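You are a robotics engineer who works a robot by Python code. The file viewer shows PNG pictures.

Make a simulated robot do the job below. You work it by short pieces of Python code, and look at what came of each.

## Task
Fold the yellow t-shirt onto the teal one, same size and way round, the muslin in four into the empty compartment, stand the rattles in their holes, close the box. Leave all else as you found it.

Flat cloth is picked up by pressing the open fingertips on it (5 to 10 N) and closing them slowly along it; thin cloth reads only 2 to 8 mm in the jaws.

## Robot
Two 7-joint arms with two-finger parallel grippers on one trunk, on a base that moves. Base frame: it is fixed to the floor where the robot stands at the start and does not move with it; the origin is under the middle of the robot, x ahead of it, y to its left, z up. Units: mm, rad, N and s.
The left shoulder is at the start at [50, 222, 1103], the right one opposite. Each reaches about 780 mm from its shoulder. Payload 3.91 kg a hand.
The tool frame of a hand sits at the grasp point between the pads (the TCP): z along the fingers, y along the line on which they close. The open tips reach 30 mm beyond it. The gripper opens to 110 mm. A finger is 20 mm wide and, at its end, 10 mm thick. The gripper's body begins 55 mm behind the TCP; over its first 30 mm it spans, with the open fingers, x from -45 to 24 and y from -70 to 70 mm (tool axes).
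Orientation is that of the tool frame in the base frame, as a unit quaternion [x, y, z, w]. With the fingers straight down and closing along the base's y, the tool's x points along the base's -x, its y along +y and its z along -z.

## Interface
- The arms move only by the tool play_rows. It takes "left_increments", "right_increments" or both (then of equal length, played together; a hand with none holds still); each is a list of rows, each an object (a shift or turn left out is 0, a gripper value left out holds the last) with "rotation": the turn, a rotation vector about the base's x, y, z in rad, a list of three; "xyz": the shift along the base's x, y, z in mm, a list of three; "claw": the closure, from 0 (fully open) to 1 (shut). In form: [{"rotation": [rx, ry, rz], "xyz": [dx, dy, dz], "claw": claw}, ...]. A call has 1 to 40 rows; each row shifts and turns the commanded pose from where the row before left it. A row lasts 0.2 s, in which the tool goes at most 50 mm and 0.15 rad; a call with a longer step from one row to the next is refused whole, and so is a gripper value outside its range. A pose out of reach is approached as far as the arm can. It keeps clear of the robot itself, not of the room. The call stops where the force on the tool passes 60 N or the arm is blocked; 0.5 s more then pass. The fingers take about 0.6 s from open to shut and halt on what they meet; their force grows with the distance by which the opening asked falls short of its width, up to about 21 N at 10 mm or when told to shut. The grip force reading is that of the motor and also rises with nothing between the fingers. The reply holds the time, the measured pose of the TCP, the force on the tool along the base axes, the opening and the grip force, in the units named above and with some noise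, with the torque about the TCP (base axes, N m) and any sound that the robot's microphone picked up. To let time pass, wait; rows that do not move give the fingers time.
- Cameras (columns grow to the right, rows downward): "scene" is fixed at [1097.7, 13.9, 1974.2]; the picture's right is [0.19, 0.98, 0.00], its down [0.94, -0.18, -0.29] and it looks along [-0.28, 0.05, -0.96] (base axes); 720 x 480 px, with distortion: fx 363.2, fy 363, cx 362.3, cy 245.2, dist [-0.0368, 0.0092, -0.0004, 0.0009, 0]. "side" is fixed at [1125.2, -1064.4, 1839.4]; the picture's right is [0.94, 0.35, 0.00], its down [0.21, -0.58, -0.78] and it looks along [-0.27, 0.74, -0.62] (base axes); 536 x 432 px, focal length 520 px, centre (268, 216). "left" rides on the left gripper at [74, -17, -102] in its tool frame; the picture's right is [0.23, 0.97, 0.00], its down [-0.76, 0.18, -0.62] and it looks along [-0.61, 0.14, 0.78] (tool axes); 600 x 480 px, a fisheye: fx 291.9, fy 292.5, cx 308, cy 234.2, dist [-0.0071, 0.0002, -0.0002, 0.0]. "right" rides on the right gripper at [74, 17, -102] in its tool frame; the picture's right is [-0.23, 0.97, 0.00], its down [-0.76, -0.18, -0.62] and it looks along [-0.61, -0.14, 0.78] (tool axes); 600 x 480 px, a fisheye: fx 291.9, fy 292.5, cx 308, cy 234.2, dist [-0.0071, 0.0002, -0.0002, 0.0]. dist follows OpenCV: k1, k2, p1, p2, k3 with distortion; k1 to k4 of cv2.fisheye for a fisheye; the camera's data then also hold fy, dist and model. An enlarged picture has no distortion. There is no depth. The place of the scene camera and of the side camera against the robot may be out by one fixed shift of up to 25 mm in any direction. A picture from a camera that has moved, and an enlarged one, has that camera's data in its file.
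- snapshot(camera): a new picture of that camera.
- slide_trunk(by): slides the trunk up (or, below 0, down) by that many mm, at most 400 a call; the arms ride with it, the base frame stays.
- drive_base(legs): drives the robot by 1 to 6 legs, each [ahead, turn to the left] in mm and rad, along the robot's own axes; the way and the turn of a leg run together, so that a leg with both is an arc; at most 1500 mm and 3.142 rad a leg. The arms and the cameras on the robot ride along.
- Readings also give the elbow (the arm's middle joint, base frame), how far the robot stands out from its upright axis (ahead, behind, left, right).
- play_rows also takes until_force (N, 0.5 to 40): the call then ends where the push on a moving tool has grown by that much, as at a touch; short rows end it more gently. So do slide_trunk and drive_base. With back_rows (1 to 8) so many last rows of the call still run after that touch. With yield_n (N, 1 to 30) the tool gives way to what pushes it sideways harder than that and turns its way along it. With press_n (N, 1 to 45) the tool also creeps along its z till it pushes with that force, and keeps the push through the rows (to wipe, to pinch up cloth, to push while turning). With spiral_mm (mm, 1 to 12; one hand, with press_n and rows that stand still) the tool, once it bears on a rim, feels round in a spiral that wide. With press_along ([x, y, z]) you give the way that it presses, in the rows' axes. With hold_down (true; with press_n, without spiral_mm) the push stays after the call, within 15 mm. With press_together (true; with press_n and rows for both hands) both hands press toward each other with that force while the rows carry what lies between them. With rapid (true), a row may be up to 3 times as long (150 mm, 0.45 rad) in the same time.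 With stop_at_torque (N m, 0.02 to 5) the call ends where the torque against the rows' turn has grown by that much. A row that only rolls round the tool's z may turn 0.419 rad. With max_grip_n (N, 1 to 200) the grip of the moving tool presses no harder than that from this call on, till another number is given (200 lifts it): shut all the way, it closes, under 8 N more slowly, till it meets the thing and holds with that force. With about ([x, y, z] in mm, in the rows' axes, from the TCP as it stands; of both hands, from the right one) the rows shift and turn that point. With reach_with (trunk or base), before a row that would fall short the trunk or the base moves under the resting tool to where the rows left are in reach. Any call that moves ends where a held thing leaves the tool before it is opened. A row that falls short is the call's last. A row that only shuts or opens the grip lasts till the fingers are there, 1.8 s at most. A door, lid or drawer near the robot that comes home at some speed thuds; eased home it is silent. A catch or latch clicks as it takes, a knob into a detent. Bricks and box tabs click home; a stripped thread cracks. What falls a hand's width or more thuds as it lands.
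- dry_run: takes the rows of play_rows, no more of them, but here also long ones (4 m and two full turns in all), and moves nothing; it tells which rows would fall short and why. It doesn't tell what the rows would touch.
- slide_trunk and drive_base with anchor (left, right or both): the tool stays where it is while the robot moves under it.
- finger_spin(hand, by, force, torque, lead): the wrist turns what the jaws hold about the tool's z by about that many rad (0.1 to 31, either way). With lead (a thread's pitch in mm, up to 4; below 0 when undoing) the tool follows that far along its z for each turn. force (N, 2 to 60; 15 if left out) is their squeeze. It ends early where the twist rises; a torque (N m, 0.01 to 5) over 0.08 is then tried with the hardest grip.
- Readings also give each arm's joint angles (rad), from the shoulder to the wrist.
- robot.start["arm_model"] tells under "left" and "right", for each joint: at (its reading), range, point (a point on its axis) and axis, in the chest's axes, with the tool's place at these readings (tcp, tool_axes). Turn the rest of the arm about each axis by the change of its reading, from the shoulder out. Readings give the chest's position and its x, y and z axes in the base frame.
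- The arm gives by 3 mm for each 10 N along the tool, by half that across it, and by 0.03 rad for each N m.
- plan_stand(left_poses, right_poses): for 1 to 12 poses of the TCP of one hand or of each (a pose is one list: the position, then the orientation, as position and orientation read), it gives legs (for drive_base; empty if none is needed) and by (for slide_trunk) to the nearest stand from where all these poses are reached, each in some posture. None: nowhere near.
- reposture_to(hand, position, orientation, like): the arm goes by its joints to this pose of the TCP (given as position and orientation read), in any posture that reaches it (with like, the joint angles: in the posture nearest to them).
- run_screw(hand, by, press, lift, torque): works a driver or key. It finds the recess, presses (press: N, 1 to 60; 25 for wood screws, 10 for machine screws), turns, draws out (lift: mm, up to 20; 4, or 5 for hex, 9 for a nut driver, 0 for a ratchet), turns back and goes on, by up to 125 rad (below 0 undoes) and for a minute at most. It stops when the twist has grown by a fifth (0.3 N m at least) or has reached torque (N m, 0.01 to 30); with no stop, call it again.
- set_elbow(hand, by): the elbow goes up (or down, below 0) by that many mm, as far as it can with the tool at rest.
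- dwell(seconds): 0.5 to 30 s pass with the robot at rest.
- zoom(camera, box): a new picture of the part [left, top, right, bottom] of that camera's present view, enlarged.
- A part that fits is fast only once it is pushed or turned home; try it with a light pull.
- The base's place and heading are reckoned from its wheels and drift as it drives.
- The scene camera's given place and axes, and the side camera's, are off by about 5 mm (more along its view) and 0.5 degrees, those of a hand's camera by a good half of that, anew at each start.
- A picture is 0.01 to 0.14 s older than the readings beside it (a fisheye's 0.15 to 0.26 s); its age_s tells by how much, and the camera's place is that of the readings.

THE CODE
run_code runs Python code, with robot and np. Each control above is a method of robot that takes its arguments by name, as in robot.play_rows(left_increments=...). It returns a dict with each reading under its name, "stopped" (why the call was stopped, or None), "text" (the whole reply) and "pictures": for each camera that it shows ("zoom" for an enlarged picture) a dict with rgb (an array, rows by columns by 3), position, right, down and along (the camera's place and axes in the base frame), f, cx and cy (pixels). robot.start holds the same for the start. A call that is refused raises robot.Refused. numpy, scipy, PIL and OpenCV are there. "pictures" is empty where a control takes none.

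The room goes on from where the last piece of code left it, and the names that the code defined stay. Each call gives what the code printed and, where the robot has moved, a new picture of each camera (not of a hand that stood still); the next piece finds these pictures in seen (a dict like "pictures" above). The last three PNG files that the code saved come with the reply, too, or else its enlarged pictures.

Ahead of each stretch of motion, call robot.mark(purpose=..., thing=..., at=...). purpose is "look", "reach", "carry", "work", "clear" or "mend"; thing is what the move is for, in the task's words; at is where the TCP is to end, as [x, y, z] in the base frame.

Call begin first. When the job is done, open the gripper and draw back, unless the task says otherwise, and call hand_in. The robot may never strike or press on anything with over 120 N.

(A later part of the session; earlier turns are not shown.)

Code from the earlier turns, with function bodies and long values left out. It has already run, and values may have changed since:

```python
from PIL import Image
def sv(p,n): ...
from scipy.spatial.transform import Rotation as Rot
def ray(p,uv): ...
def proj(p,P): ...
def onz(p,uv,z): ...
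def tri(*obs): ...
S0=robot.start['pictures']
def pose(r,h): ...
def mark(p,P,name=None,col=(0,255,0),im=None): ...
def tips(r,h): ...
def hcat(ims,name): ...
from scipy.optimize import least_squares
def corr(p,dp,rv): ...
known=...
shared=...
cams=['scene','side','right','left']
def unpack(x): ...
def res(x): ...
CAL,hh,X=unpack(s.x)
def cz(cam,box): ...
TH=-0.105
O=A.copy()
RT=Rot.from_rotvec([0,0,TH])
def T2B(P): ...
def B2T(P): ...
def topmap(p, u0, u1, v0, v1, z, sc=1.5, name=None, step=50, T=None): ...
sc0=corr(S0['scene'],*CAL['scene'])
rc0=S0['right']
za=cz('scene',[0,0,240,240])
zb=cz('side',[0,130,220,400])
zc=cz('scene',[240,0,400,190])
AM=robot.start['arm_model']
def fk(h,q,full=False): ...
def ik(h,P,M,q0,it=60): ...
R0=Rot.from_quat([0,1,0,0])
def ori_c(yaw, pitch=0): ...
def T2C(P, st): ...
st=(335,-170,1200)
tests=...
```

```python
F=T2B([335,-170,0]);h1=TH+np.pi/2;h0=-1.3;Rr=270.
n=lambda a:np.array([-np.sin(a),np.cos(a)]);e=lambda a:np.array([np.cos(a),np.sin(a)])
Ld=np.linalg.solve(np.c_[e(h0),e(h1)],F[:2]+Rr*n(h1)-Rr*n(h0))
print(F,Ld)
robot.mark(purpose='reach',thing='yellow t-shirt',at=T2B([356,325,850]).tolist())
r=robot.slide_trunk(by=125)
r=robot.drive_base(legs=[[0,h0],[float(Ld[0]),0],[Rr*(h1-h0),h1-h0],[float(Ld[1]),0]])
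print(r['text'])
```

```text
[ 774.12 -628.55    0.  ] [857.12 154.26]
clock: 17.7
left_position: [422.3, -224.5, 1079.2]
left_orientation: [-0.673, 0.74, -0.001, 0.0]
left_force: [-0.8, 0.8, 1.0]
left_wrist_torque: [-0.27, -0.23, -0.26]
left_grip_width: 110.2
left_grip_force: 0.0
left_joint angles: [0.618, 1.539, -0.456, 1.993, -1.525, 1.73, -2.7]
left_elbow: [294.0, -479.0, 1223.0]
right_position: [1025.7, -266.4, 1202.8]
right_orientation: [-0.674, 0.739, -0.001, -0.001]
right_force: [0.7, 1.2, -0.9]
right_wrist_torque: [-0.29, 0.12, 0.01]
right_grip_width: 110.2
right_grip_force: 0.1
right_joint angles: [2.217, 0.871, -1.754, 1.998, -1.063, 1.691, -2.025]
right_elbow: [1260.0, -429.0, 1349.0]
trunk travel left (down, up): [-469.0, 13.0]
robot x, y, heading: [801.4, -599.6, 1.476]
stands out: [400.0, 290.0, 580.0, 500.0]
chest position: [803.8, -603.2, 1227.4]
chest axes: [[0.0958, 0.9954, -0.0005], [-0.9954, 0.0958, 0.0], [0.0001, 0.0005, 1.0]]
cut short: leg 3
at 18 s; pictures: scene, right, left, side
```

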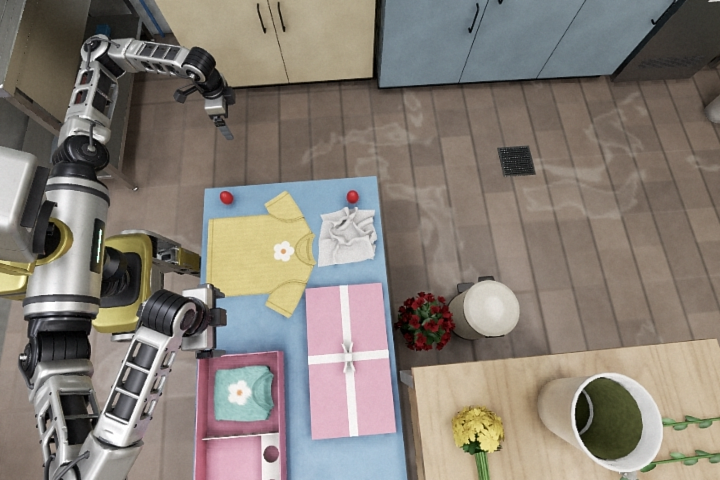

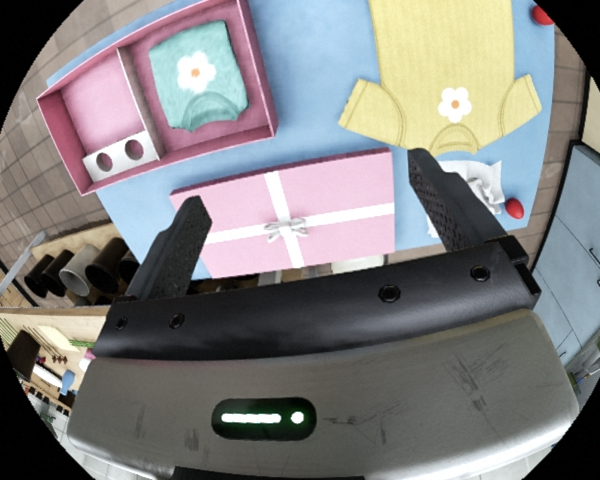

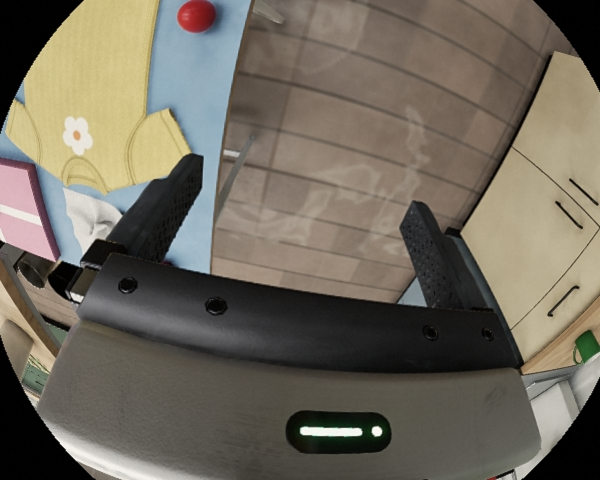

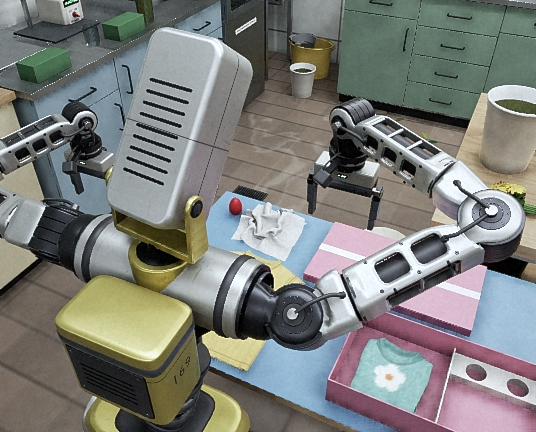

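```python
print(r['stopped'],{k:v for k,v in r.items() if k not in('text','pictures')}.keys())
def zm(cam,box): return robot.zoom(camera=cam,box=[int(b) for b in box])['pictures']['zoom']
ra=zm('right',[320,0,570,230]);rb=zm('right',[30,0,300,230]);la=zm('left',[0,0,260,260])
sv(ra,'a.png');sv(rb,'b.png');sv(la,'c.png')
```

```text
None dict_keys(['stopped', 'clock', 'left_position', 'left_orientation', 'left_force', 'left_wrist_torque', 'left_grip_width', 'left_grip_force', 'left_joint angles', 'left_elbow', 'right_position', 'right_orientation', 'right_force', 'right_wrist_torque', 'right_grip_width', 'right_grip_force', 'right_joint angles', 'right_elbow', 'trunk travel left (down, up)', 'robot x, y, heading', 'stands out', 'chest position', 'chest axes', 'cut short'])
at 18 s; pictures: a.png, b.png, c.png
```

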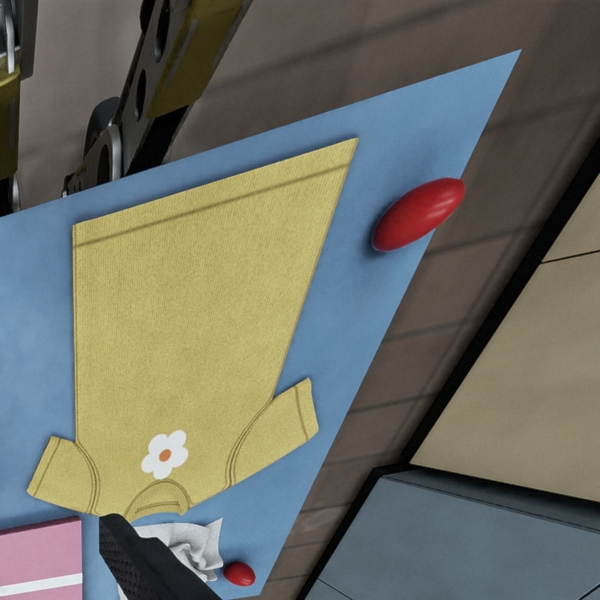

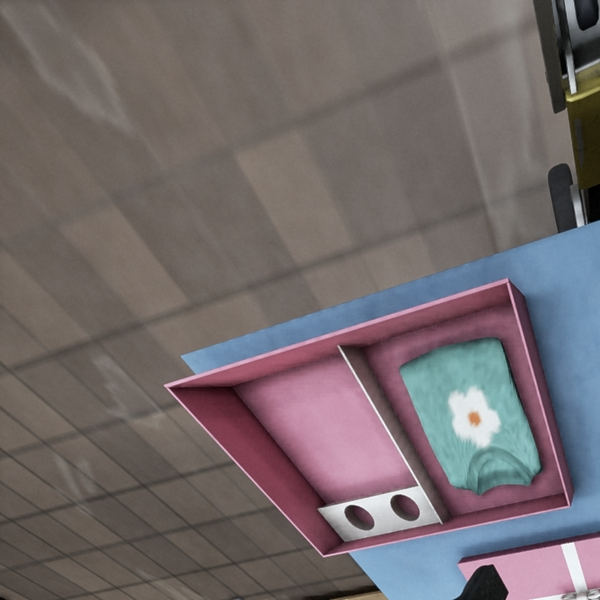

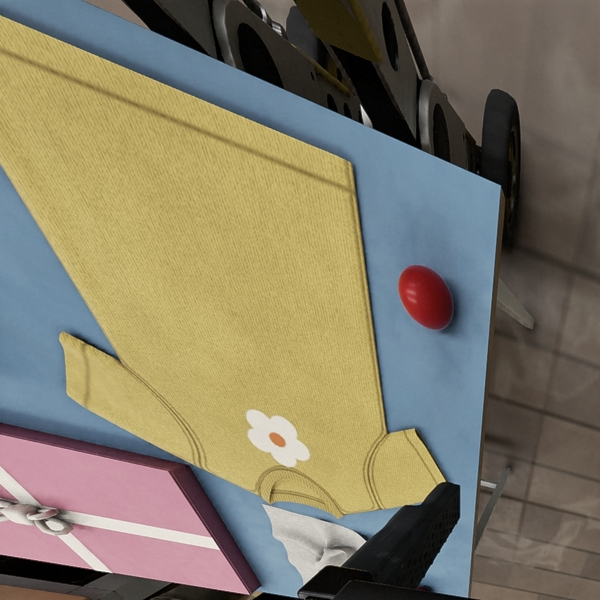

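```python
hp={'tbl nr':((521,49),(501,185),0),'hem L':((358,137),(351,160),1),'flower':((166,455),(277,440),7),
'slL bot':((310,377),(415,428),3),'slR top':((26,491),(67,396),8),'slR bot':((52,435),(60,332),9),'lid':((81,517),(167,471),11),'rat':((419,215),(426,297),4)}
for k,(a,b,i) in hp.items():
    P,er=tri((ra,a),(la,b));print(k,P,er,X[i],P-X[i])
```

```text
tbl nr [ 496.79 -405.43  812.  ] [2.2, 2.2] [ 457.21 -426.36  816.94] [39.58 20.92 -4.94]
hem L [ 616.   -399.7   816.32] [1.6, 1.6] [ 573.96 -416.94  819.15] [42.04 17.24 -2.84]
flower [ 781.66 -166.67  822.13] [2.5, 2.5] [ 733.68 -182.19  820.97] [47.98 15.52  1.15]
slL bot [ 602.81 -205.37  822.31] [2.9, 2.9] [ 557.4  -224.62  820.95] [45.41 19.25  1.36]
slR top [1000.68 -184.46  822.03] [1.1, 1.1] [ 950.79 -191.2   819.33] [49.89  6.74  2.69]
slR bot [ 944.02 -250.02  825.81] [2.0, 2.0] [ 898.44 -260.72  820.03] [45.59 10.7   5.78]
lid [ 923.04 -116.54  842.29] [4.4, 4.4] [ 873.55 -125.93  840.6 ] [49.49  9.39  1.69]
rat [ 560.21 -324.98  843.08] [1.8, 1.8] [ 517.72 -345.4   843.39] [42.49 20.41 -0.31]
at 18 s; pictures: none, as the robot has not moved
```

```python
def camR(p): return np.array([p['right'],p['down'],p['along']]).T
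def corrc(p,c):  # correction in the camera's own axes: c=(dp(3), rv(3) mrad)
    M=camR(p); return corr(p,M@c[:3],M@c[3:]/1000)
def od2w(p,od):
    R=Rot.from_rotvec([0,0,od[2]/1000]); c=np.array([800,-600,0.])
    q=corr(p,np.zeros(3),R.as_rotvec()); q['position']=R.apply(p['position']-c)+c+np.r_[od[:2],0]; return q
sh=[([(c,p,uv,0) for c,p,uv in o],pl) for o,pl in shared]
for k,(a,b,i) in hp.items(): sh[i][0].extend([('right',ra,a,1),('left',la,b,1)])
sh[6][0].append(('right',ra,(74,225),1)); sh[2][0].append(('right',ra,(318,431),1)); sh[10][0].append(('right',ra,(239,574),1))
sh[12][0].append(('right',rb,(458,563),1)); sh[14][0].append(('right',rb,(571,507),1)); sh[15][0].append(('right',rb,(508,279),1))
sh[16][0].append(('right',rb,(404,507),1)); sh[17][0].append(('right',rb,(474,418),1))
def unp(x):
    return x[:3],{c:x[3+6*i:9+6*i] for i,c in enumerate(cams)},x[27:30],x[30:33],x[33:].reshape(-1,3)
def cc(c,p,k,d,C,od):
    q=corrc(p,C[c])
    if c in('scene','side'): q['position']=q['position']+d
    return od2w(q,od) if k else q
def res2(x):
    d,C,h,od,X_=unp(x);r_=list(d/14)
    for i,c in enumerate(cams):
        r_+=list(C[c]/(np.array([4,4,12,7,7,7]) if i<2 else np.array([2.5,2.5,5,4,4,4])))
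    for c,p,uv,P in known: r_+=list((proj(cc(c,p,0,d,C,od),P)[0]-uv)/3)
    for (o,pl),P in zip(sh,X_):
        for c,p,uv,k in o: r_+=list((proj(cc(c,p,k,d,C,od),P)[0]-uv)/1.5)
        if pl=='lid': r_.append((P[2]-h[1])/1)
        elif pl=='box': r_.append((P[2]-h[2])/1)
        elif pl is not None: r_.append((P[2]-h[0]-pl)/1.2)
    return np.array(r_)
s2=least_squares(res2,np.r_[np.zeros(27),820,842,885,-42,-12,26,X.ravel()],loss='soft_l1')
DS,CC,HH,OD,X2=unp(s2.x)
print(s2.cost,DS,CC,HH,OD);print(np.abs(res2(s2.x)).max())
print(B2T(X2))
```

```text
23.95163547762042 [  1.17  -6.84 -15.46] {'scene': array([ 0.91, -0.38, -5.74,  0.94,  3.49, -3.15]), 'side': array([ -0.37,   2.36,  -1.26, -10.17,  -2.92,  -0.52]), 'right': array([ 1.8 ,  0.06,  0.98, -0.78,  0.9 ,  6.01]), 'left': array([-0.65, -2.1 ,  1.6 ,  1.32,  3.83,  0.34])} [817.67 840.63 887.01] [-33.02 -15.09  27.96]
4.873154761874957
[[ -1.25  -1.82 817.02]
 [114.47  19.04 819.34]
 [ 31.1  281.35 820.79]
 [ 77.13 208.44 822.03]
 [ 50.32  84.63 844.54]
 [ -1.21 598.02 817.3 ]
 [383.04  19.93 821.29]
 [248.21 270.05 821.42]
 [466.39 282.   820.5 ]
 [421.12 209.09 821.41]
 [ 82.74 509.93 843.47]
 [381.73 340.35 840.43]
 [811.51 341.53 840.72]
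 [812.58 579.74 840.74]
 [565.5  267.63 886.4 ]
 [565.88  35.24 887.61]
 [840.25 227.22 842.95]
 [673.45 135.59 836.69]]
at 18 s; pictures: none, as the robot has not moved
```

```python
from scipy.interpolate import CubicSpline, PchipInterpolator
ZT=818.
CEN=np.array([800,-600,0.])
def T2W(P): return RT.apply(np.array(P,float))+O
def W2T(P): return RT.inv().apply(np.array(P,float)-O)
# odometry frame -> table frame: P_T = Rz(GA)*P_o + GT
GA=OD[2]/1000-TH
GT=W2T(CEN+np.r_[OD[:2],0])-Rot.from_rotvec([0,0,GA]).apply(CEN)
def RG(): return Rot.from_rotvec([0,0,GA])
def B2T(P): return RG().apply(np.array(P,float))+GT
def T2B(P): return RG().inv().apply(np.array(P,float)-GT)
def tp(cam,p):
    q=corrc(p,CC[cam])
    if cam in('scene','side'):
        pos=W2T(q['position']+DS);q=corr(q,np.zeros(3),[0,0,-TH])
    else:
        pos=B2T(q['position']);q=corr(q,np.zeros(3),[0,0,GA])
    q['position']=pos;return q
def Z(cam,box): return tp(cam,zm(cam,box))
def SN(cam): return tp(cam,robot.snapshot(camera=cam)['pictures'][cam])
ident=lambda P:P
def tmap(p,u0,u1,v0,v1,z=None,sc=2,name=None,step=50): return topmap(p,u0,u1,v0,v1,ZT+3 if z is None else z,sc,name,step,T=ident)
def Zat(cam,u0,u1,v0,v1,z=None):
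    p=SN(cam);z=ZT if z is None else z
    uv=proj(p,[[u,v,z] for u in np.linspace(u0,u1,5) for v in np.linspace(v0,v1,5)])
    H,W=p['rgb'].shape[:2]
    return Z(cam,[max(0,uv[:,0].min()-2),max(0,uv[:,1].min()-2),min(W,uv[:,0].max()+2),min(H,uv[:,1].max()+2)])
def smap(u0,u1,v0,v1,z=None,sc=2,name='a.png',step=50): return tmap(Zat('scene',u0,u1,v0,v1,z),u0,u1,v0,v1,z,sc,name,step)
# hand orientation in the table frame: th=0 closing along u with the camera at -v; lv leans the fingers toward +v, lu toward +u (degrees)
def ori(th,lv=0,lu=0):
    return Rot.from_rotvec(np.radians([lv,-lu,0]))*Rot.from_rotvec([0,0,np.radians(th+90)])*R0
def claw(w): return float(np.clip(1-w/110.,0,1))
LAST=r
def tip(h,r_=None):
    r_=r_ or LAST;P,R=pose(r_,h);return B2T(P+R.apply([0,0,30]))-[0,0,ZT]
KEY={}
def keynow(h):
    P,R=pose(LAST,h);Rt=RG()*R;z=Rt.apply([0,0,1]);ax=np.cross([0,0,-1],z);s=np.linalg.norm(ax)
    rv=ax/max(s,1e-9)*np.arctan2(s,-z[2]);y=(Rot.from_rotvec(rv).inv()*Rt*R0.inv()).as_rotvec()[2]
    th=np.degrees(y)-90;ref=KEY.get(h,0);th+=360*round((ref-th)/360)
    return np.r_[tip(h),th,np.degrees(rv[0]),-np.degrees(rv[1]),LAST[h+'_grip_width']]
def k2pose(k):
    R=ori(*k[3:6]);return T2B(np.array(k[:3])+[0,0,ZT]-R.apply([0,0,30])),RG().inv()*R
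def plan(L=None,R=None,step=40,rstep=0.14,ease=2,grip=True,lin=False):
    # keys: (u,v,tip height,th,lv,lu,width); width nan = leave the grip
    K={h:np.array([keynow(h)]+[list(k)+[np.nan]*(7-len(k)) for k in ks],float) for h,ks in(('left',L),('right',R)) if ks is not None}
    n_=len(next(iter(K.values())))
    seg=np.max([np.maximum(np.linalg.norm(np.diff(k[:,:3],axis=0),axis=1)/step,np.linalg.norm(np.radians(np.diff(k[:,3:6],axis=0)),axis=1)/rstep) for k in K.values()],0)
    t=np.r_[0,np.cumsum(np.maximum(seg,0.3))];td=np.linspace(0,t[-1],600)
    D={h:(np.stack([np.interp(td,t,k[:,j]) for j in range(6)],-1) if lin or n_<3 else PchipInterpolator(t,k[:,:6])(td)) for h,k in K.items()}
    cost=0
    for h,d in D.items():
        ps=[k2pose(k) for k in d];P=np.array([p for p,_ in ps]);Rs=Rot.concatenate([q for _,q in ps])
        cost=np.maximum(cost,np.maximum(np.linalg.norm(np.diff(P,axis=0),axis=1)/step,(Rs[1:]*Rs[:-1].inv()).magnitude()/rstep))
    c=np.r_[0,np.cumsum(cost+1e-6)];N=1
    while True:
        w=np.minimum(1,np.minimum(np.arange(1,N+1),np.arange(N,0,-1))/(ease+1.)) if ease else np.ones(N)
        if w.sum()>=c[-1]:break
        N+=1
    ts=np.interp(np.cumsum(w)/w.sum()*c[-1],c,td);out={};keys={}
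    for h,d in D.items():
        ks=np.stack([np.interp(ts,td,d[:,j]) for j in range(6)],-1);P0,Rp=pose(LAST,h);rows=[]
        for k,tt in zip(ks,ts):
            P,Rr_=k2pose(k);row={'xyz':(P-P0).tolist(),'rotation':(Rr_*Rp.inv()).as_rotvec().tolist()}
            W=K[h][:,6]
            if not np.isnan(W[1:]).all():
                ok=~np.isnan(W);row['claw']=claw(np.interp(tt,t[ok],W[ok]))
            rows.append(row);P0,Rp=P,Rr_
        out[h+'_increments']=rows;keys[h]=ks
    return out,keys
def rep(r_=None):
    r_=r_ or LAST
    print('t',r_['clock'],'stopped',r_['stopped'])
    for h in('left','right'):
        print(' ',h,keynow(h).round(1),'F',RG().apply(r_[h+'_force']).round(1),'gf',r_[h+'_grip_force'],'q',r_[h+'_joint angles'])
    for l in r_['text'].split('\n'):
        if not l.startswith(('left_','right_','clock','trunk travel','robot x','stands out','chest ','at ')):print('  >',l)
def do(rows,keys=None,quiet=False,**kw):
    global LAST
    N=len(next(iter(rows.values())))
    for i in range(0,N,40):
        LAST=robot.play_rows(**{k:v[i:i+40] for k,v in rows.items()},**kw)
        if keys:
            for h in keys:KEY[h]=keys[h][min(i+39,N-1),3]
        if LAST['stopped']:break
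    if not quiet:rep()
    return LAST
def go(L=None,R=None,step=40,rstep=0.14,ease=2,lin=False,quiet=False,**kw):
    rows,keys=plan(L,R,step,rstep,ease,lin=lin);return do(rows,keys,quiet,**kw)
def dry(L=None,R=None,step=40,rstep=0.14,ease=2,lin=False):
    rows,keys=plan(L,R,step,rstep,ease,lin=lin);N=len(next(iter(rows.values())))
    print(N,'rows:',robot.dry_run(**{k:v[:40] for k,v in rows.items()})['text'])
def mk(purpose,thing,k): robot.mark(purpose=purpose,thing=thing,at=k2pose(list(k)+[0]*(6-len(k)))[0].round(0).tolist())
print(B2T(LAST['chest position']),keynow('left'),keynow('right'))
dry(L=[(250,260,170,0,0,0,70),(420,272,45,0,0,0,44)],R=[(420,90,220,-100,0,0,70),(348,38,45,-180,0,0,44)])
smap(0,560,-20,420)
```

```text
[ 330.68 -160.03 1227.4 ] [-97.61 164.71 231.2    2.19  -0.07   0.09 110.2 ] [505.98 203.13 354.8    2.35  -0.16   0.01 110.2 ]
25 rows: every row is in reach
at 18 s; pictures: scene, side, a.png
```

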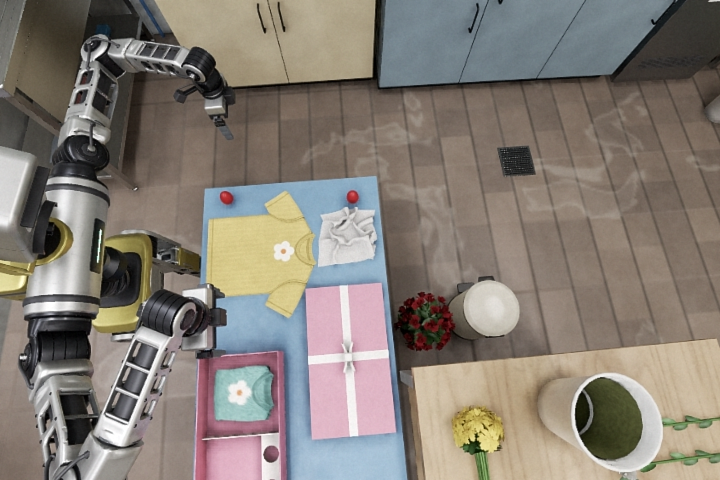

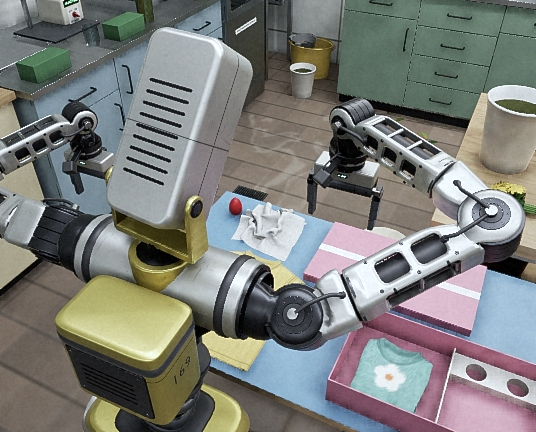

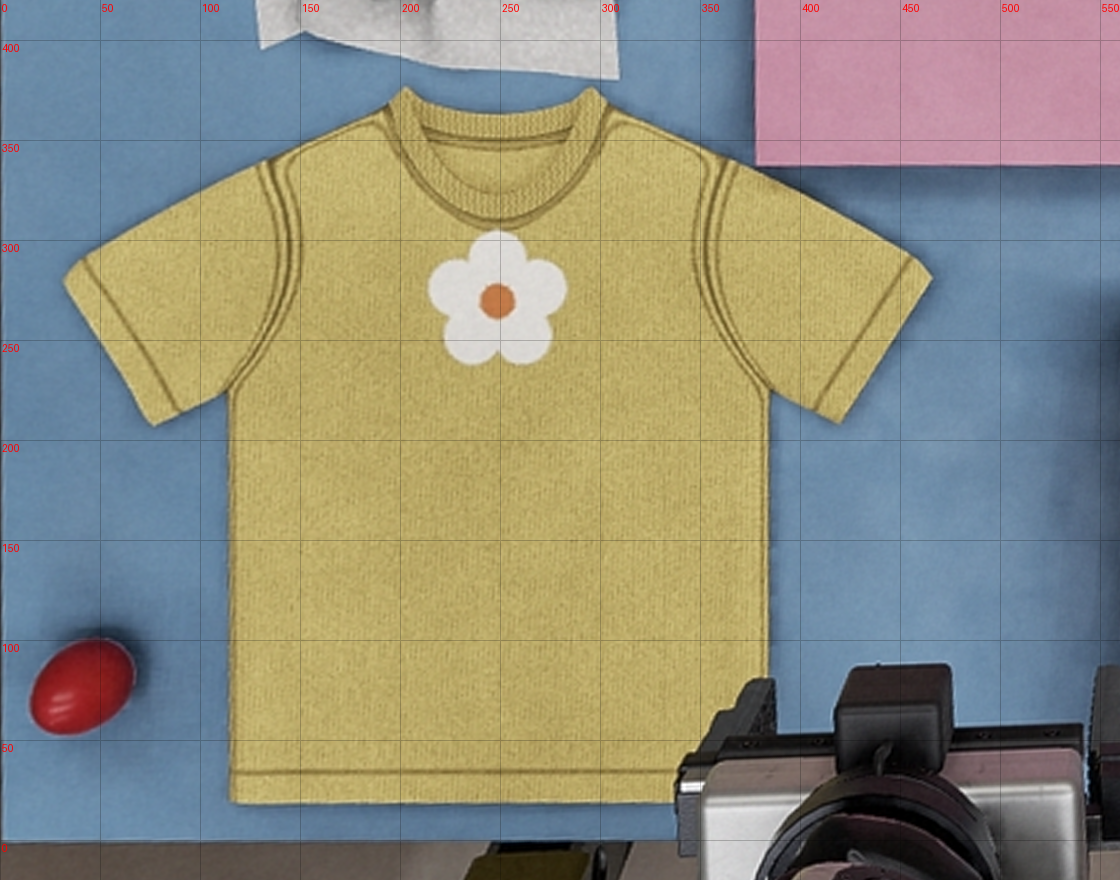

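```python
Lk=[(420,272,45,0,0,0),(420,272,0,0,0,0),(355,280,110,8,0,0),(290,350,250,50,8,0),(223,370,382,90,15,0),(223,200,210,90,5,0),(223,85,85,90,0,0),(223,10,10,90,0,0),(223,200,10,90,0,0)]
Rk=[(348,38,45,-180,0,0),(348,38,0,-180,0,0),(380,47,40,-172,0,0),(469,200,178,-130,5,0),(457,370,310,-90,10,0),(457,200,138,-90,5,0),(457,85,13,-90,0,0),(457,82,10,-90,0,0),(457,105,10,-90,0,0)]
dry(L=Lk,R=Rk,step=90,rstep=0.3,ease=0)
```

```text
27 rows: every row is in reach
at 18 s; pictures: scene, side
```

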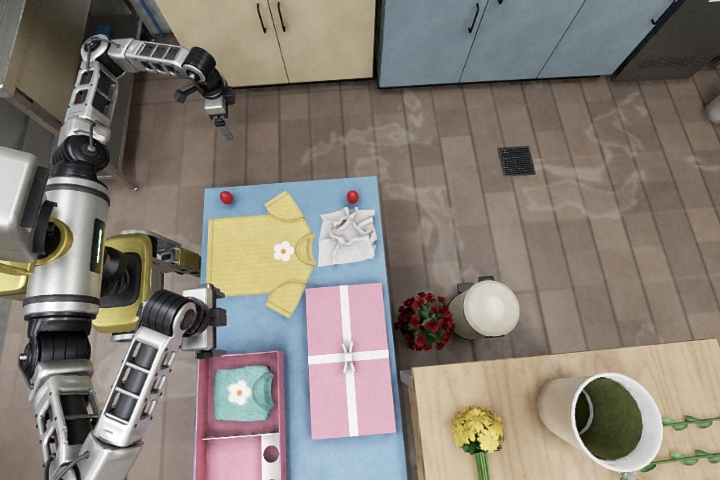

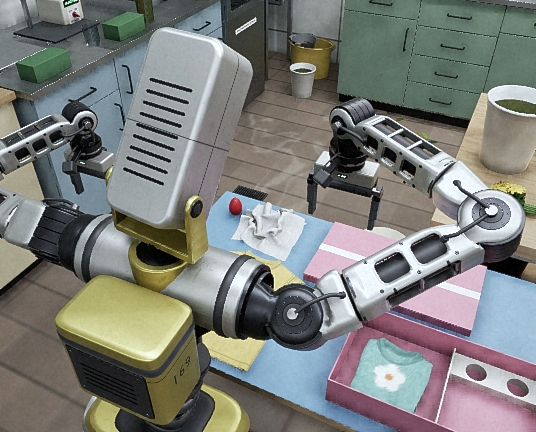

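```python
mk('reach','yellow t-shirt',(420,272,0))
go(L=[(250,255,150,0,0,0,70),(420,272,25,0,0,0,44)],R=[(415,90,190,-100,0,0,70),(350,38,25,-180,0,0,44)])
la=Z('left',[150,60,470,330]);ra=Z('right',[150,60,470,330])
def fing(h):
    P,R=pose(LAST,h);w=LAST[h+'_grip_width']/2
    return B2T(np.array([P+R.apply([sx*10,s*(w+t),30]) for s in(-1,1) for sx in (-1,1) for t in (0,10)]))
sv(la,'a.png');sv(ra,'b.png')
hcat([tmap(la,340,500,180,340,sc=3.5,step=20),tmap(ra,280,440,-20,140,sc=3.5,step=20)],'c.png')
```

```text
t 23.2 stopped None
  left [420.2 271.9  25.4   0.1   0.3  -0.3  44.6] F [ 0.7 -1.6  0. ] gf 0.0 q [1.143, -0.157, -1.539, 1.054, -1.993, 1.452, -1.948]
  right [ 349.8   38.4   24.9 -179.9   -0.2    0.2   44.6] F [-0.1  1.4 -0.6] gf 0.1 q [1.595, 0.028, -2.265, 2.224, -2.012, 1.021, 2.347]
  > left joints allow a turn about the tool's z of: [1.047, -5.236]
  > right joints allow a turn about the tool's z of: [1.396, -2.269]
at 23 s; pictures: scene, right, left, side, a.png, b.png, c.png
```

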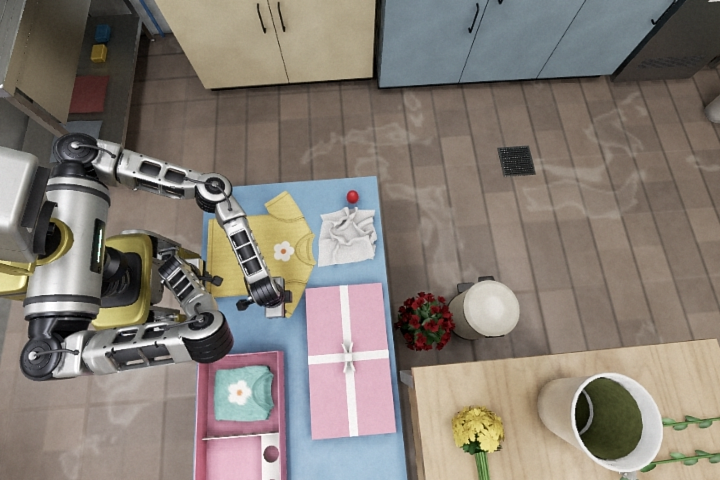

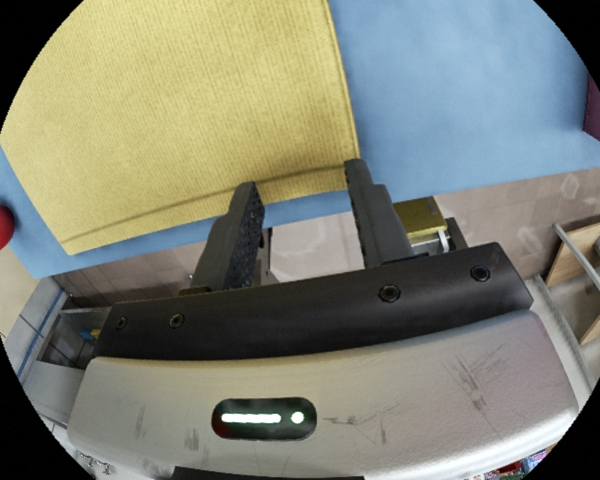

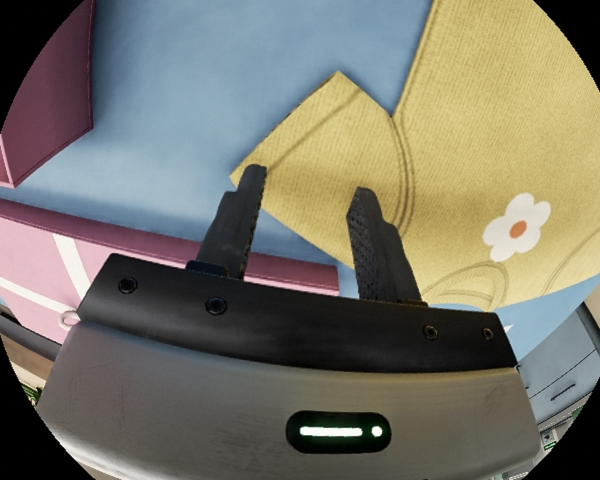

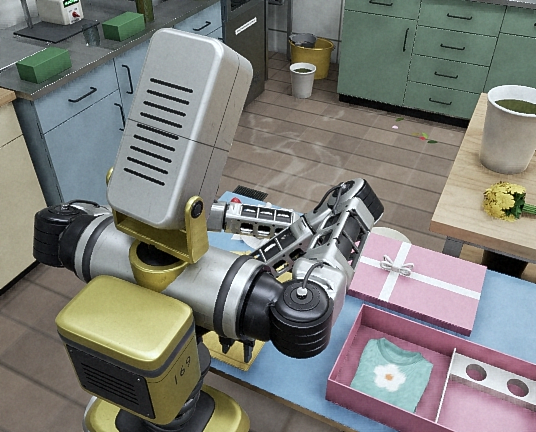

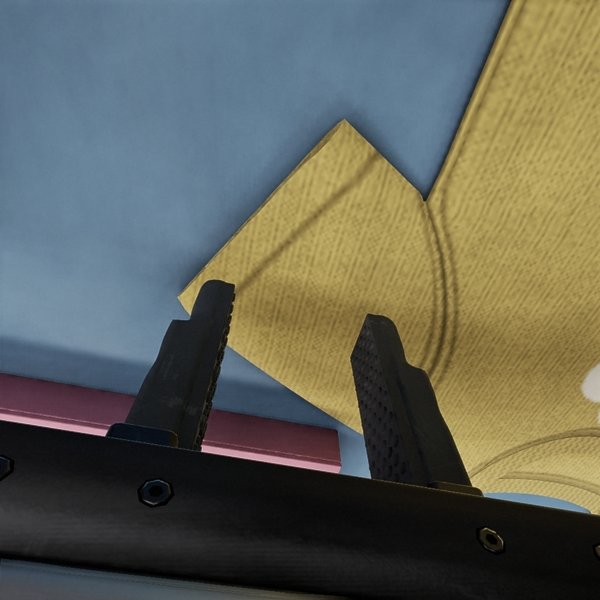

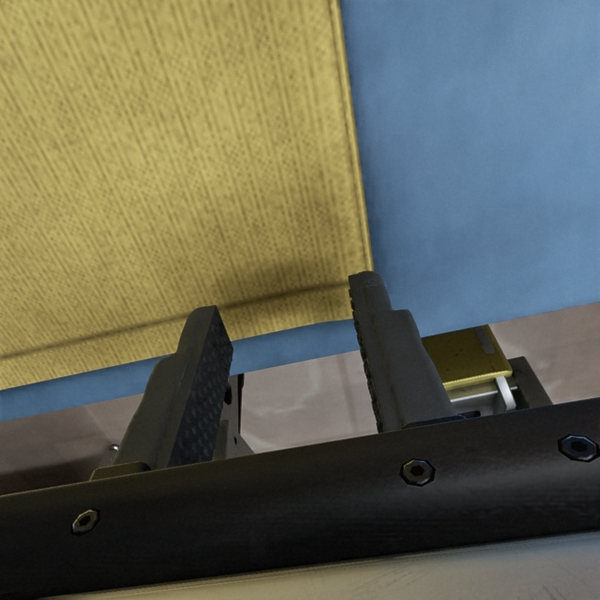

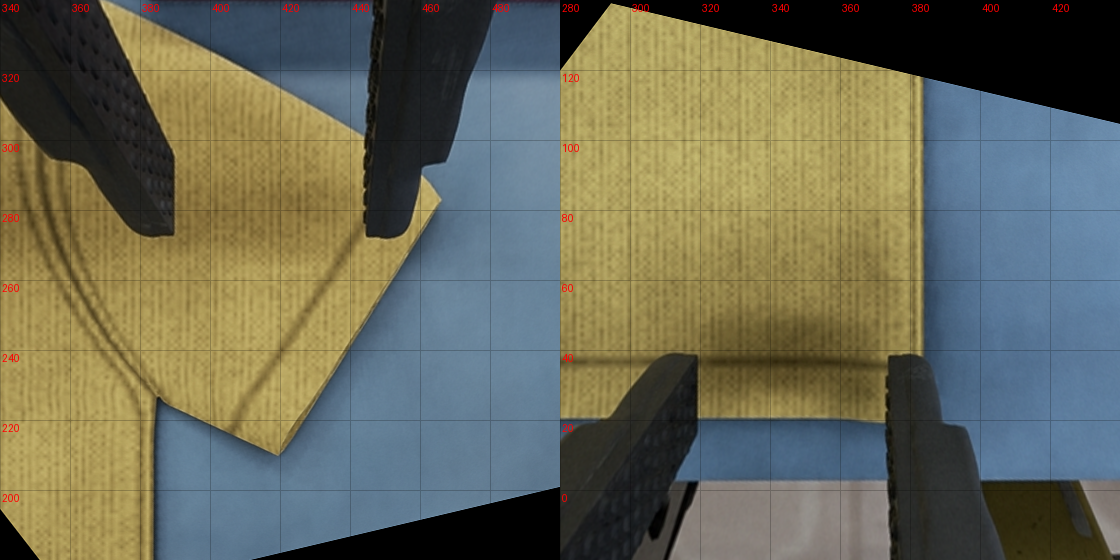

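```python
go(L=[(420,272,5,0,0,0)],R=[(350,39,5,-180,0,0)],step=12,ease=1,quiet=True)
def pinch(hands,N=7,pre=5,n=10):
    r_=do({h+'_increments':[{} for _ in range(pre)] for h in hands},press_n=N)
    rows={h+'_increments':[{'claw':claw(LAST[h+'_grip_width']*(1-(i+1)/n))} for i in range(n)]+[{'claw':1.0}]*2 for h in hands}
    return do(rows,press_n=N)
pinch(['left','right'])
la=Z('left',[190,80,430,290]);ra=Z('right',[190,80,430,290])
hcat([Image.fromarray(la['rgb']),Image.fromarray(ra['rgb'])],'a.png')
```

```text
t 26.0 stopped None
  left [420.2 272.4   4.1  -0.1  -0.1   0.3  42.1] F [0.  0.7 4.8] gf 0.1 q [1.108, -0.171, -1.557, 0.993, -2.002, 1.4, -1.984]
  right [ 350.1   38.6    4.  -180.4    0.3   -0.2   43.9] F [1.5 1.8 6.9] gf 0.1 q [1.545, 0.012, -2.316, 2.18, -2.086, 0.998, 2.377]
  > left joints allow a turn about the tool's z of: [1.047, -5.236]
  > right joints allow a turn about the tool's z of: [1.745, -2.967]
t 36.2 stopped None
  left [420.4 272.5   3.9  -0.4  -0.1   0.7   3.6] F [0.2 0.6 7.4] gf 21.3 q [1.108, -0.166, -1.559, 0.997, -1.997, 1.391, -1.99]
  right [ 349.5   38.5    4.1 -180.2    0.2   -0.6    5.4] F [-0.4  3.3  7.1] gf 4.3 q [1.541, 0.021, -2.314, 2.182, -2.094, 1.0, 2.372]
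  > left joints allow a turn about the tool's z of: [1.047, -5.236]
  > right joints allow a turn about the tool's z of: [1.745, -2.967]
at 36 s; pictures: scene, right, left, side, a.png
```

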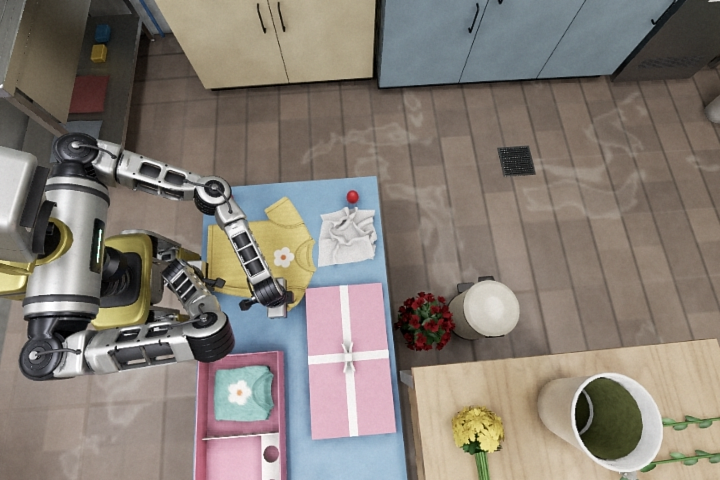

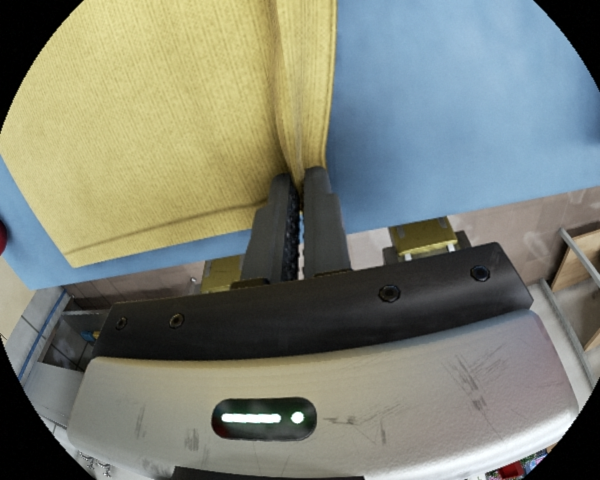

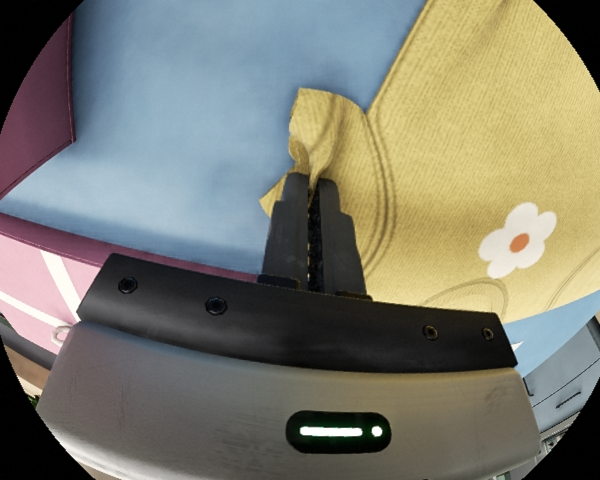

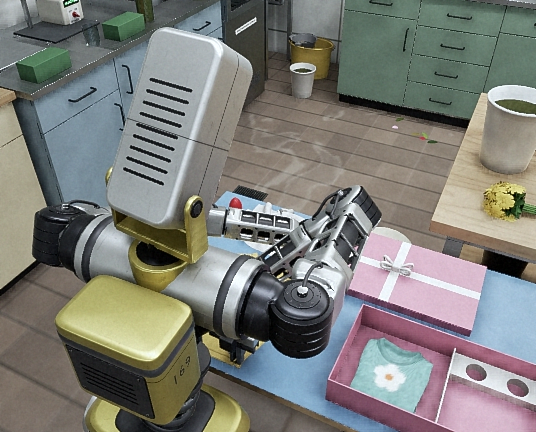

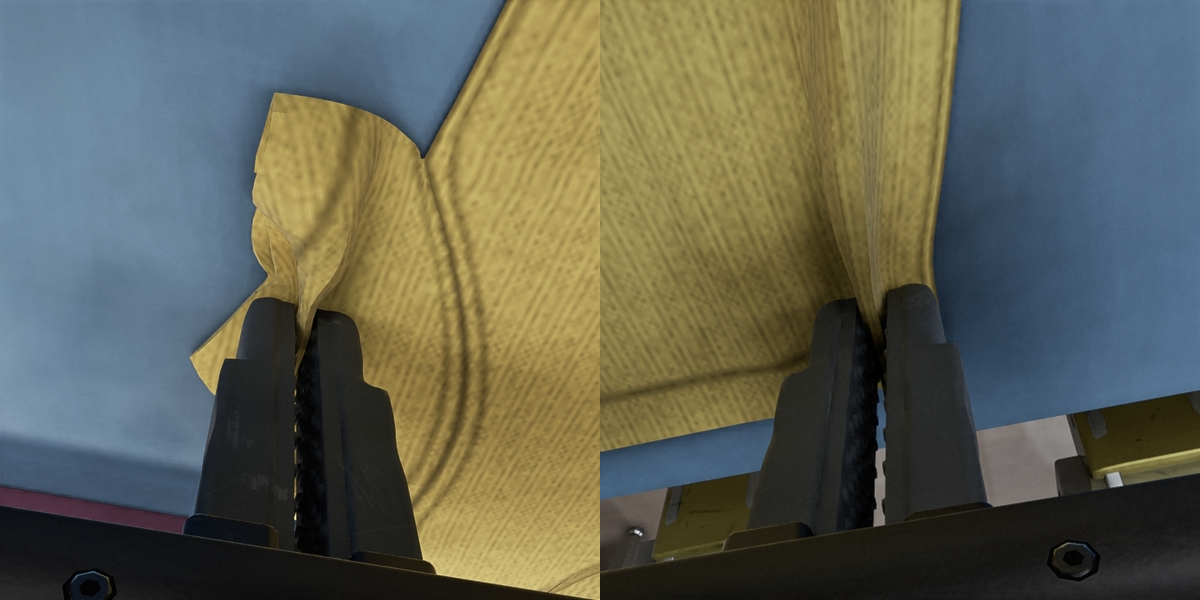

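```python
def pair(M,psi,phi,lv=0,dv=232,du=70):
    d=Rot.from_rotvec([0,0,np.radians(psi)]).apply([du*np.cos(np.radians(phi)),dv,du*np.sin(np.radians(phi))]);M=np.array(M,float)
    return tuple(M+d/2)+(psi,lv,0,0),tuple(M-d/2)+(psi-180,lv,0,0)
def gop(ks,**kw): return go(L=[k[0] for k in ks],R=[k[1] for k in ks],**kw)
mk('work','yellow t-shirt',(223,370,385))
do({'left_increments':[{'claw':1.0}],'right_increments':[{'claw':1.0}]})
gop([pair((383,157,35),1,35),pair((374,172,95),12,75),pair((366,200,150),30,90)],step=28)
```

```text
t 36.5 stopped None
  left [420.4 272.5   3.9  -0.4  -0.1   0.7   3.6] F [-0.3  0.5  7.9] gf 20.8 q [1.108, -0.166, -1.559, 0.997, -1.997, 1.391, -1.99]
  right [ 349.5   38.5    4.1 -180.2    0.2   -0.6    5.4] F [-0.5  3.4  7.2] gf 4.4 q [1.541, 0.021, -2.314, 2.182, -2.094, 1.0, 2.372]
  > left joints allow a turn about the tool's z of: [1.047, -5.236]
  > right joints allow a turn about the tool's z of: [1.745, -2.967]
t 39.7 stopped None
  left [307.1 299.8 181.8  30.3  -0.3  -0.3   3.2] F [ 1.4 -0.2  1.8] gf 20.3 q [1.367, 0.202, -1.318, 1.449, -1.798, 1.759, -1.45]
  right [ 424.7   99.8  113.1 -150.1    0.1    0.3    3.6] F [-0.   2.3  1.2] gf 21.2 q [1.944, 0.428, -2.262, 2.398, -1.724, 0.974, 1.414]
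  > left joints allow a turn about the tool's z of: [1.571, -4.538]
  > right joints allow a turn about the tool's z of: [1.571, -4.363]
at 40 s; pictures: scene, right, left, side
```

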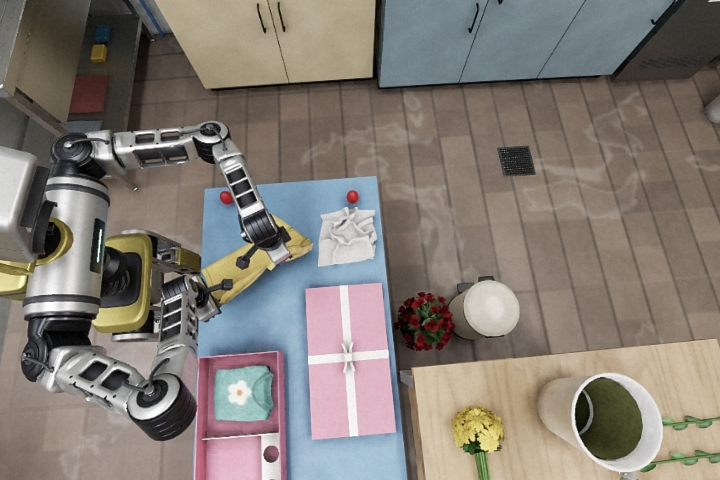

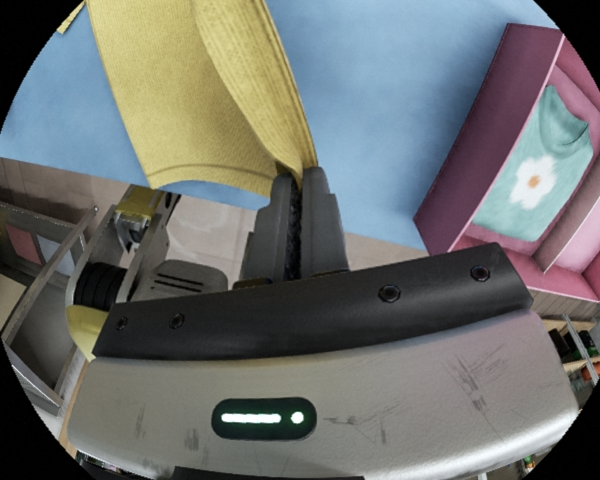

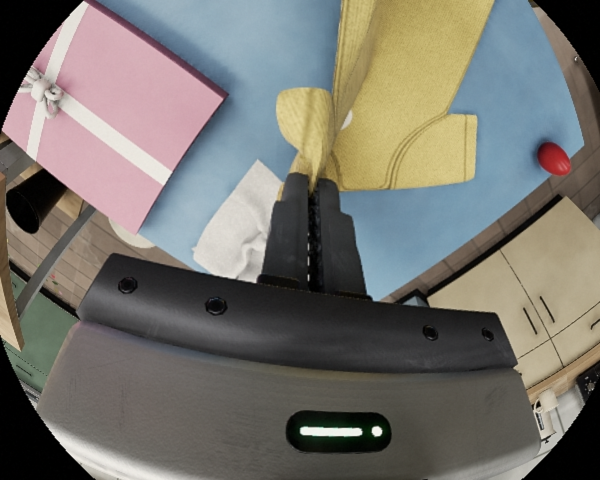

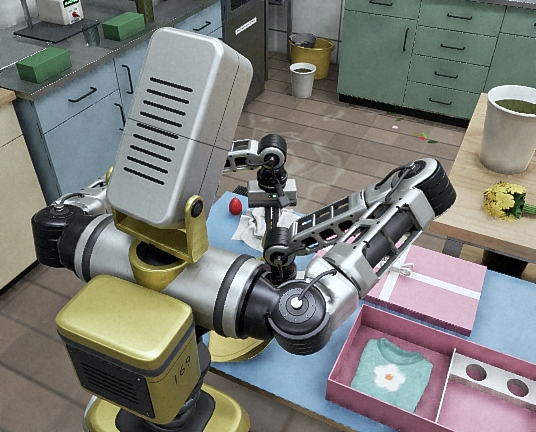

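```python
gop([pair((352,275,275),65,90,4),pair((345,350,362),90,90,10)],step=30)
a=Zat('scene',50,560,200,450,ZT+150);sv(a,'a.png')
```

```text
t 43.6 stopped None
  left [229.6 349.8 396.3  90.    9.9   0.    3.2] F [ 1.1  1.3 -0.9] gf 21.1 q [1.948, 0.346, -1.459, 1.293, -1.428, 1.791, -0.632]
  right [461.  349.5 326.4 -89.7   9.9   0.1   3.6] F [-0.6  0.1 -0.1] gf 21.2 q [2.157, 0.55, -1.969, 1.564, -1.22, 1.419, -0.623]
  > left joints allow a turn about the tool's z of: [2.269, -3.665]
  > right joints allow a turn about the tool's z of: [3.84, -2.443]
at 44 s; pictures: scene, right, left, side, a.png
```

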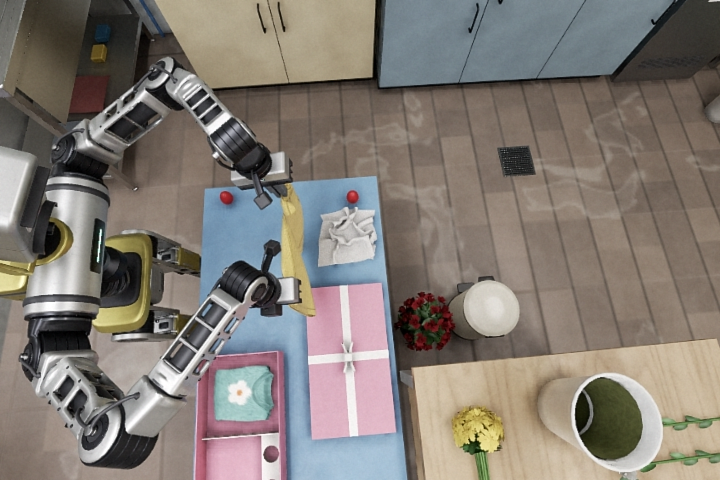

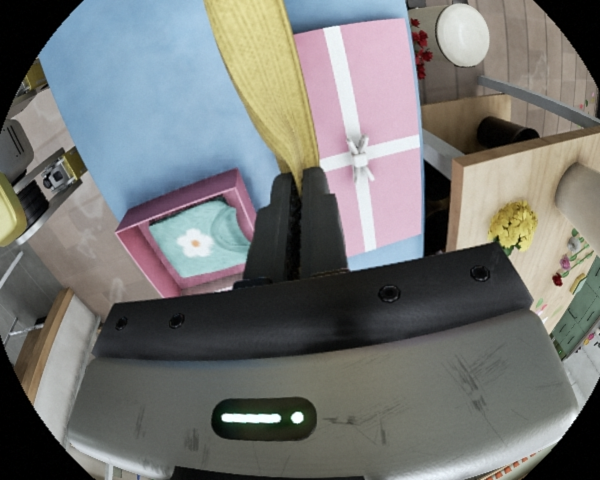

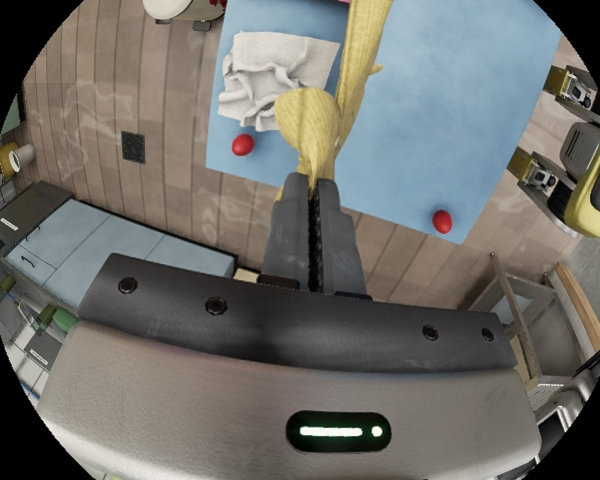

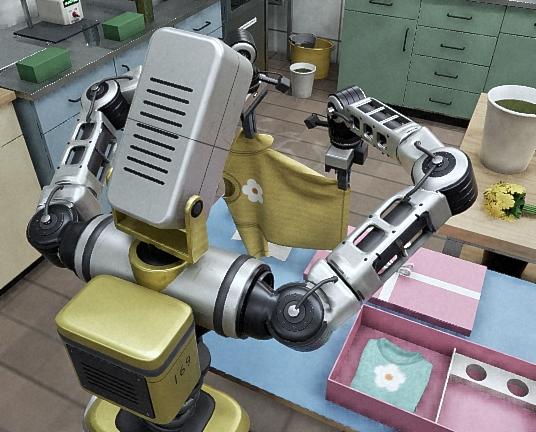

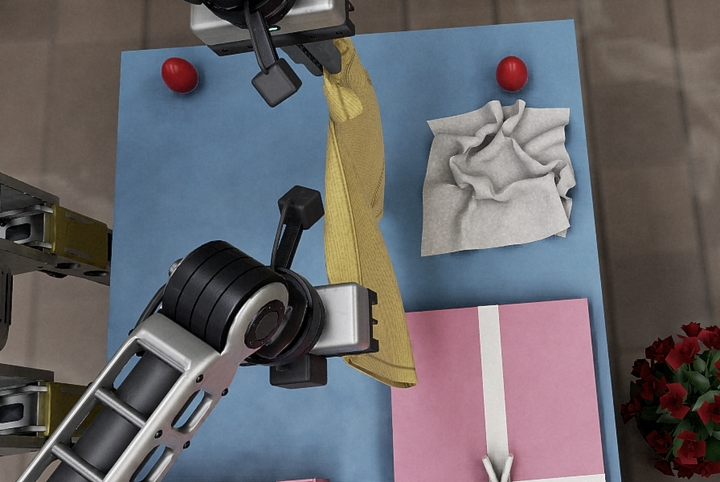

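```python
b=Z('side',[205,115,375,285]);sv(b,'b.png')
c=Z('left',[290,10,430,150]);sv(c,'c.png')
```

```text
at 46 s; pictures: b.png, c.png
```

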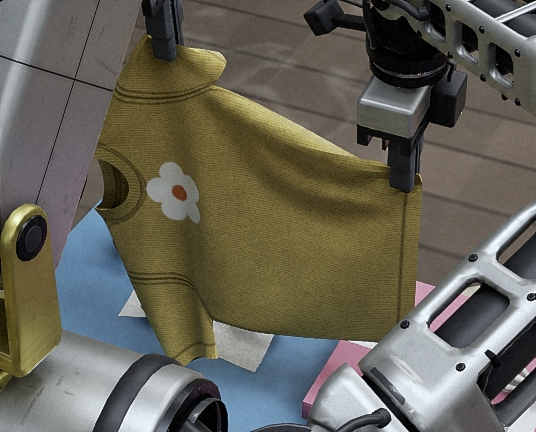

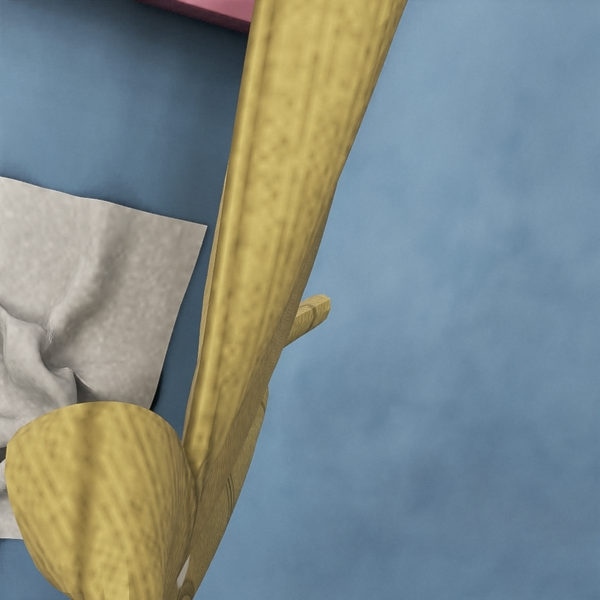

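```python
print(tri((b,(218,358)),(c,(330,303))))
mk('work','yellow t-shirt',(229,90,90))
gop([pair((345,372,338),90,90,10),pair((345,335,308),90,92,9),pair((345,205,182),90,100,4),pair((345,85,55),90,112,0)],step=26)
smap(0,600,-20,450)
```

```text
(array([296.19, 310.79, 893.55]), [2.1, 2.1])
t 50.6 stopped None
  left [228.9  71.6  87.5  89.9   0.2  -0.    3.2] F [0.8 0.1 0.7] gf 20.8 q [1.395, 0.578, -1.874, 2.41, -1.974, 1.422, 0.276]
  right [460.6  98.3  23.3 -90.1   0.1  -0.2   3.6] F [-0.5  1.2 -0.5] gf 21.3 q [1.497, 0.656, -2.227, 2.304, -2.129, 1.114, 0.269]
  > left joints allow a turn about the tool's z of: [3.491, -2.967]
  > right joints allow a turn about the tool's z of: [3.665, -3.491]
at 51 s; pictures: scene, right, left, side, a.png
```

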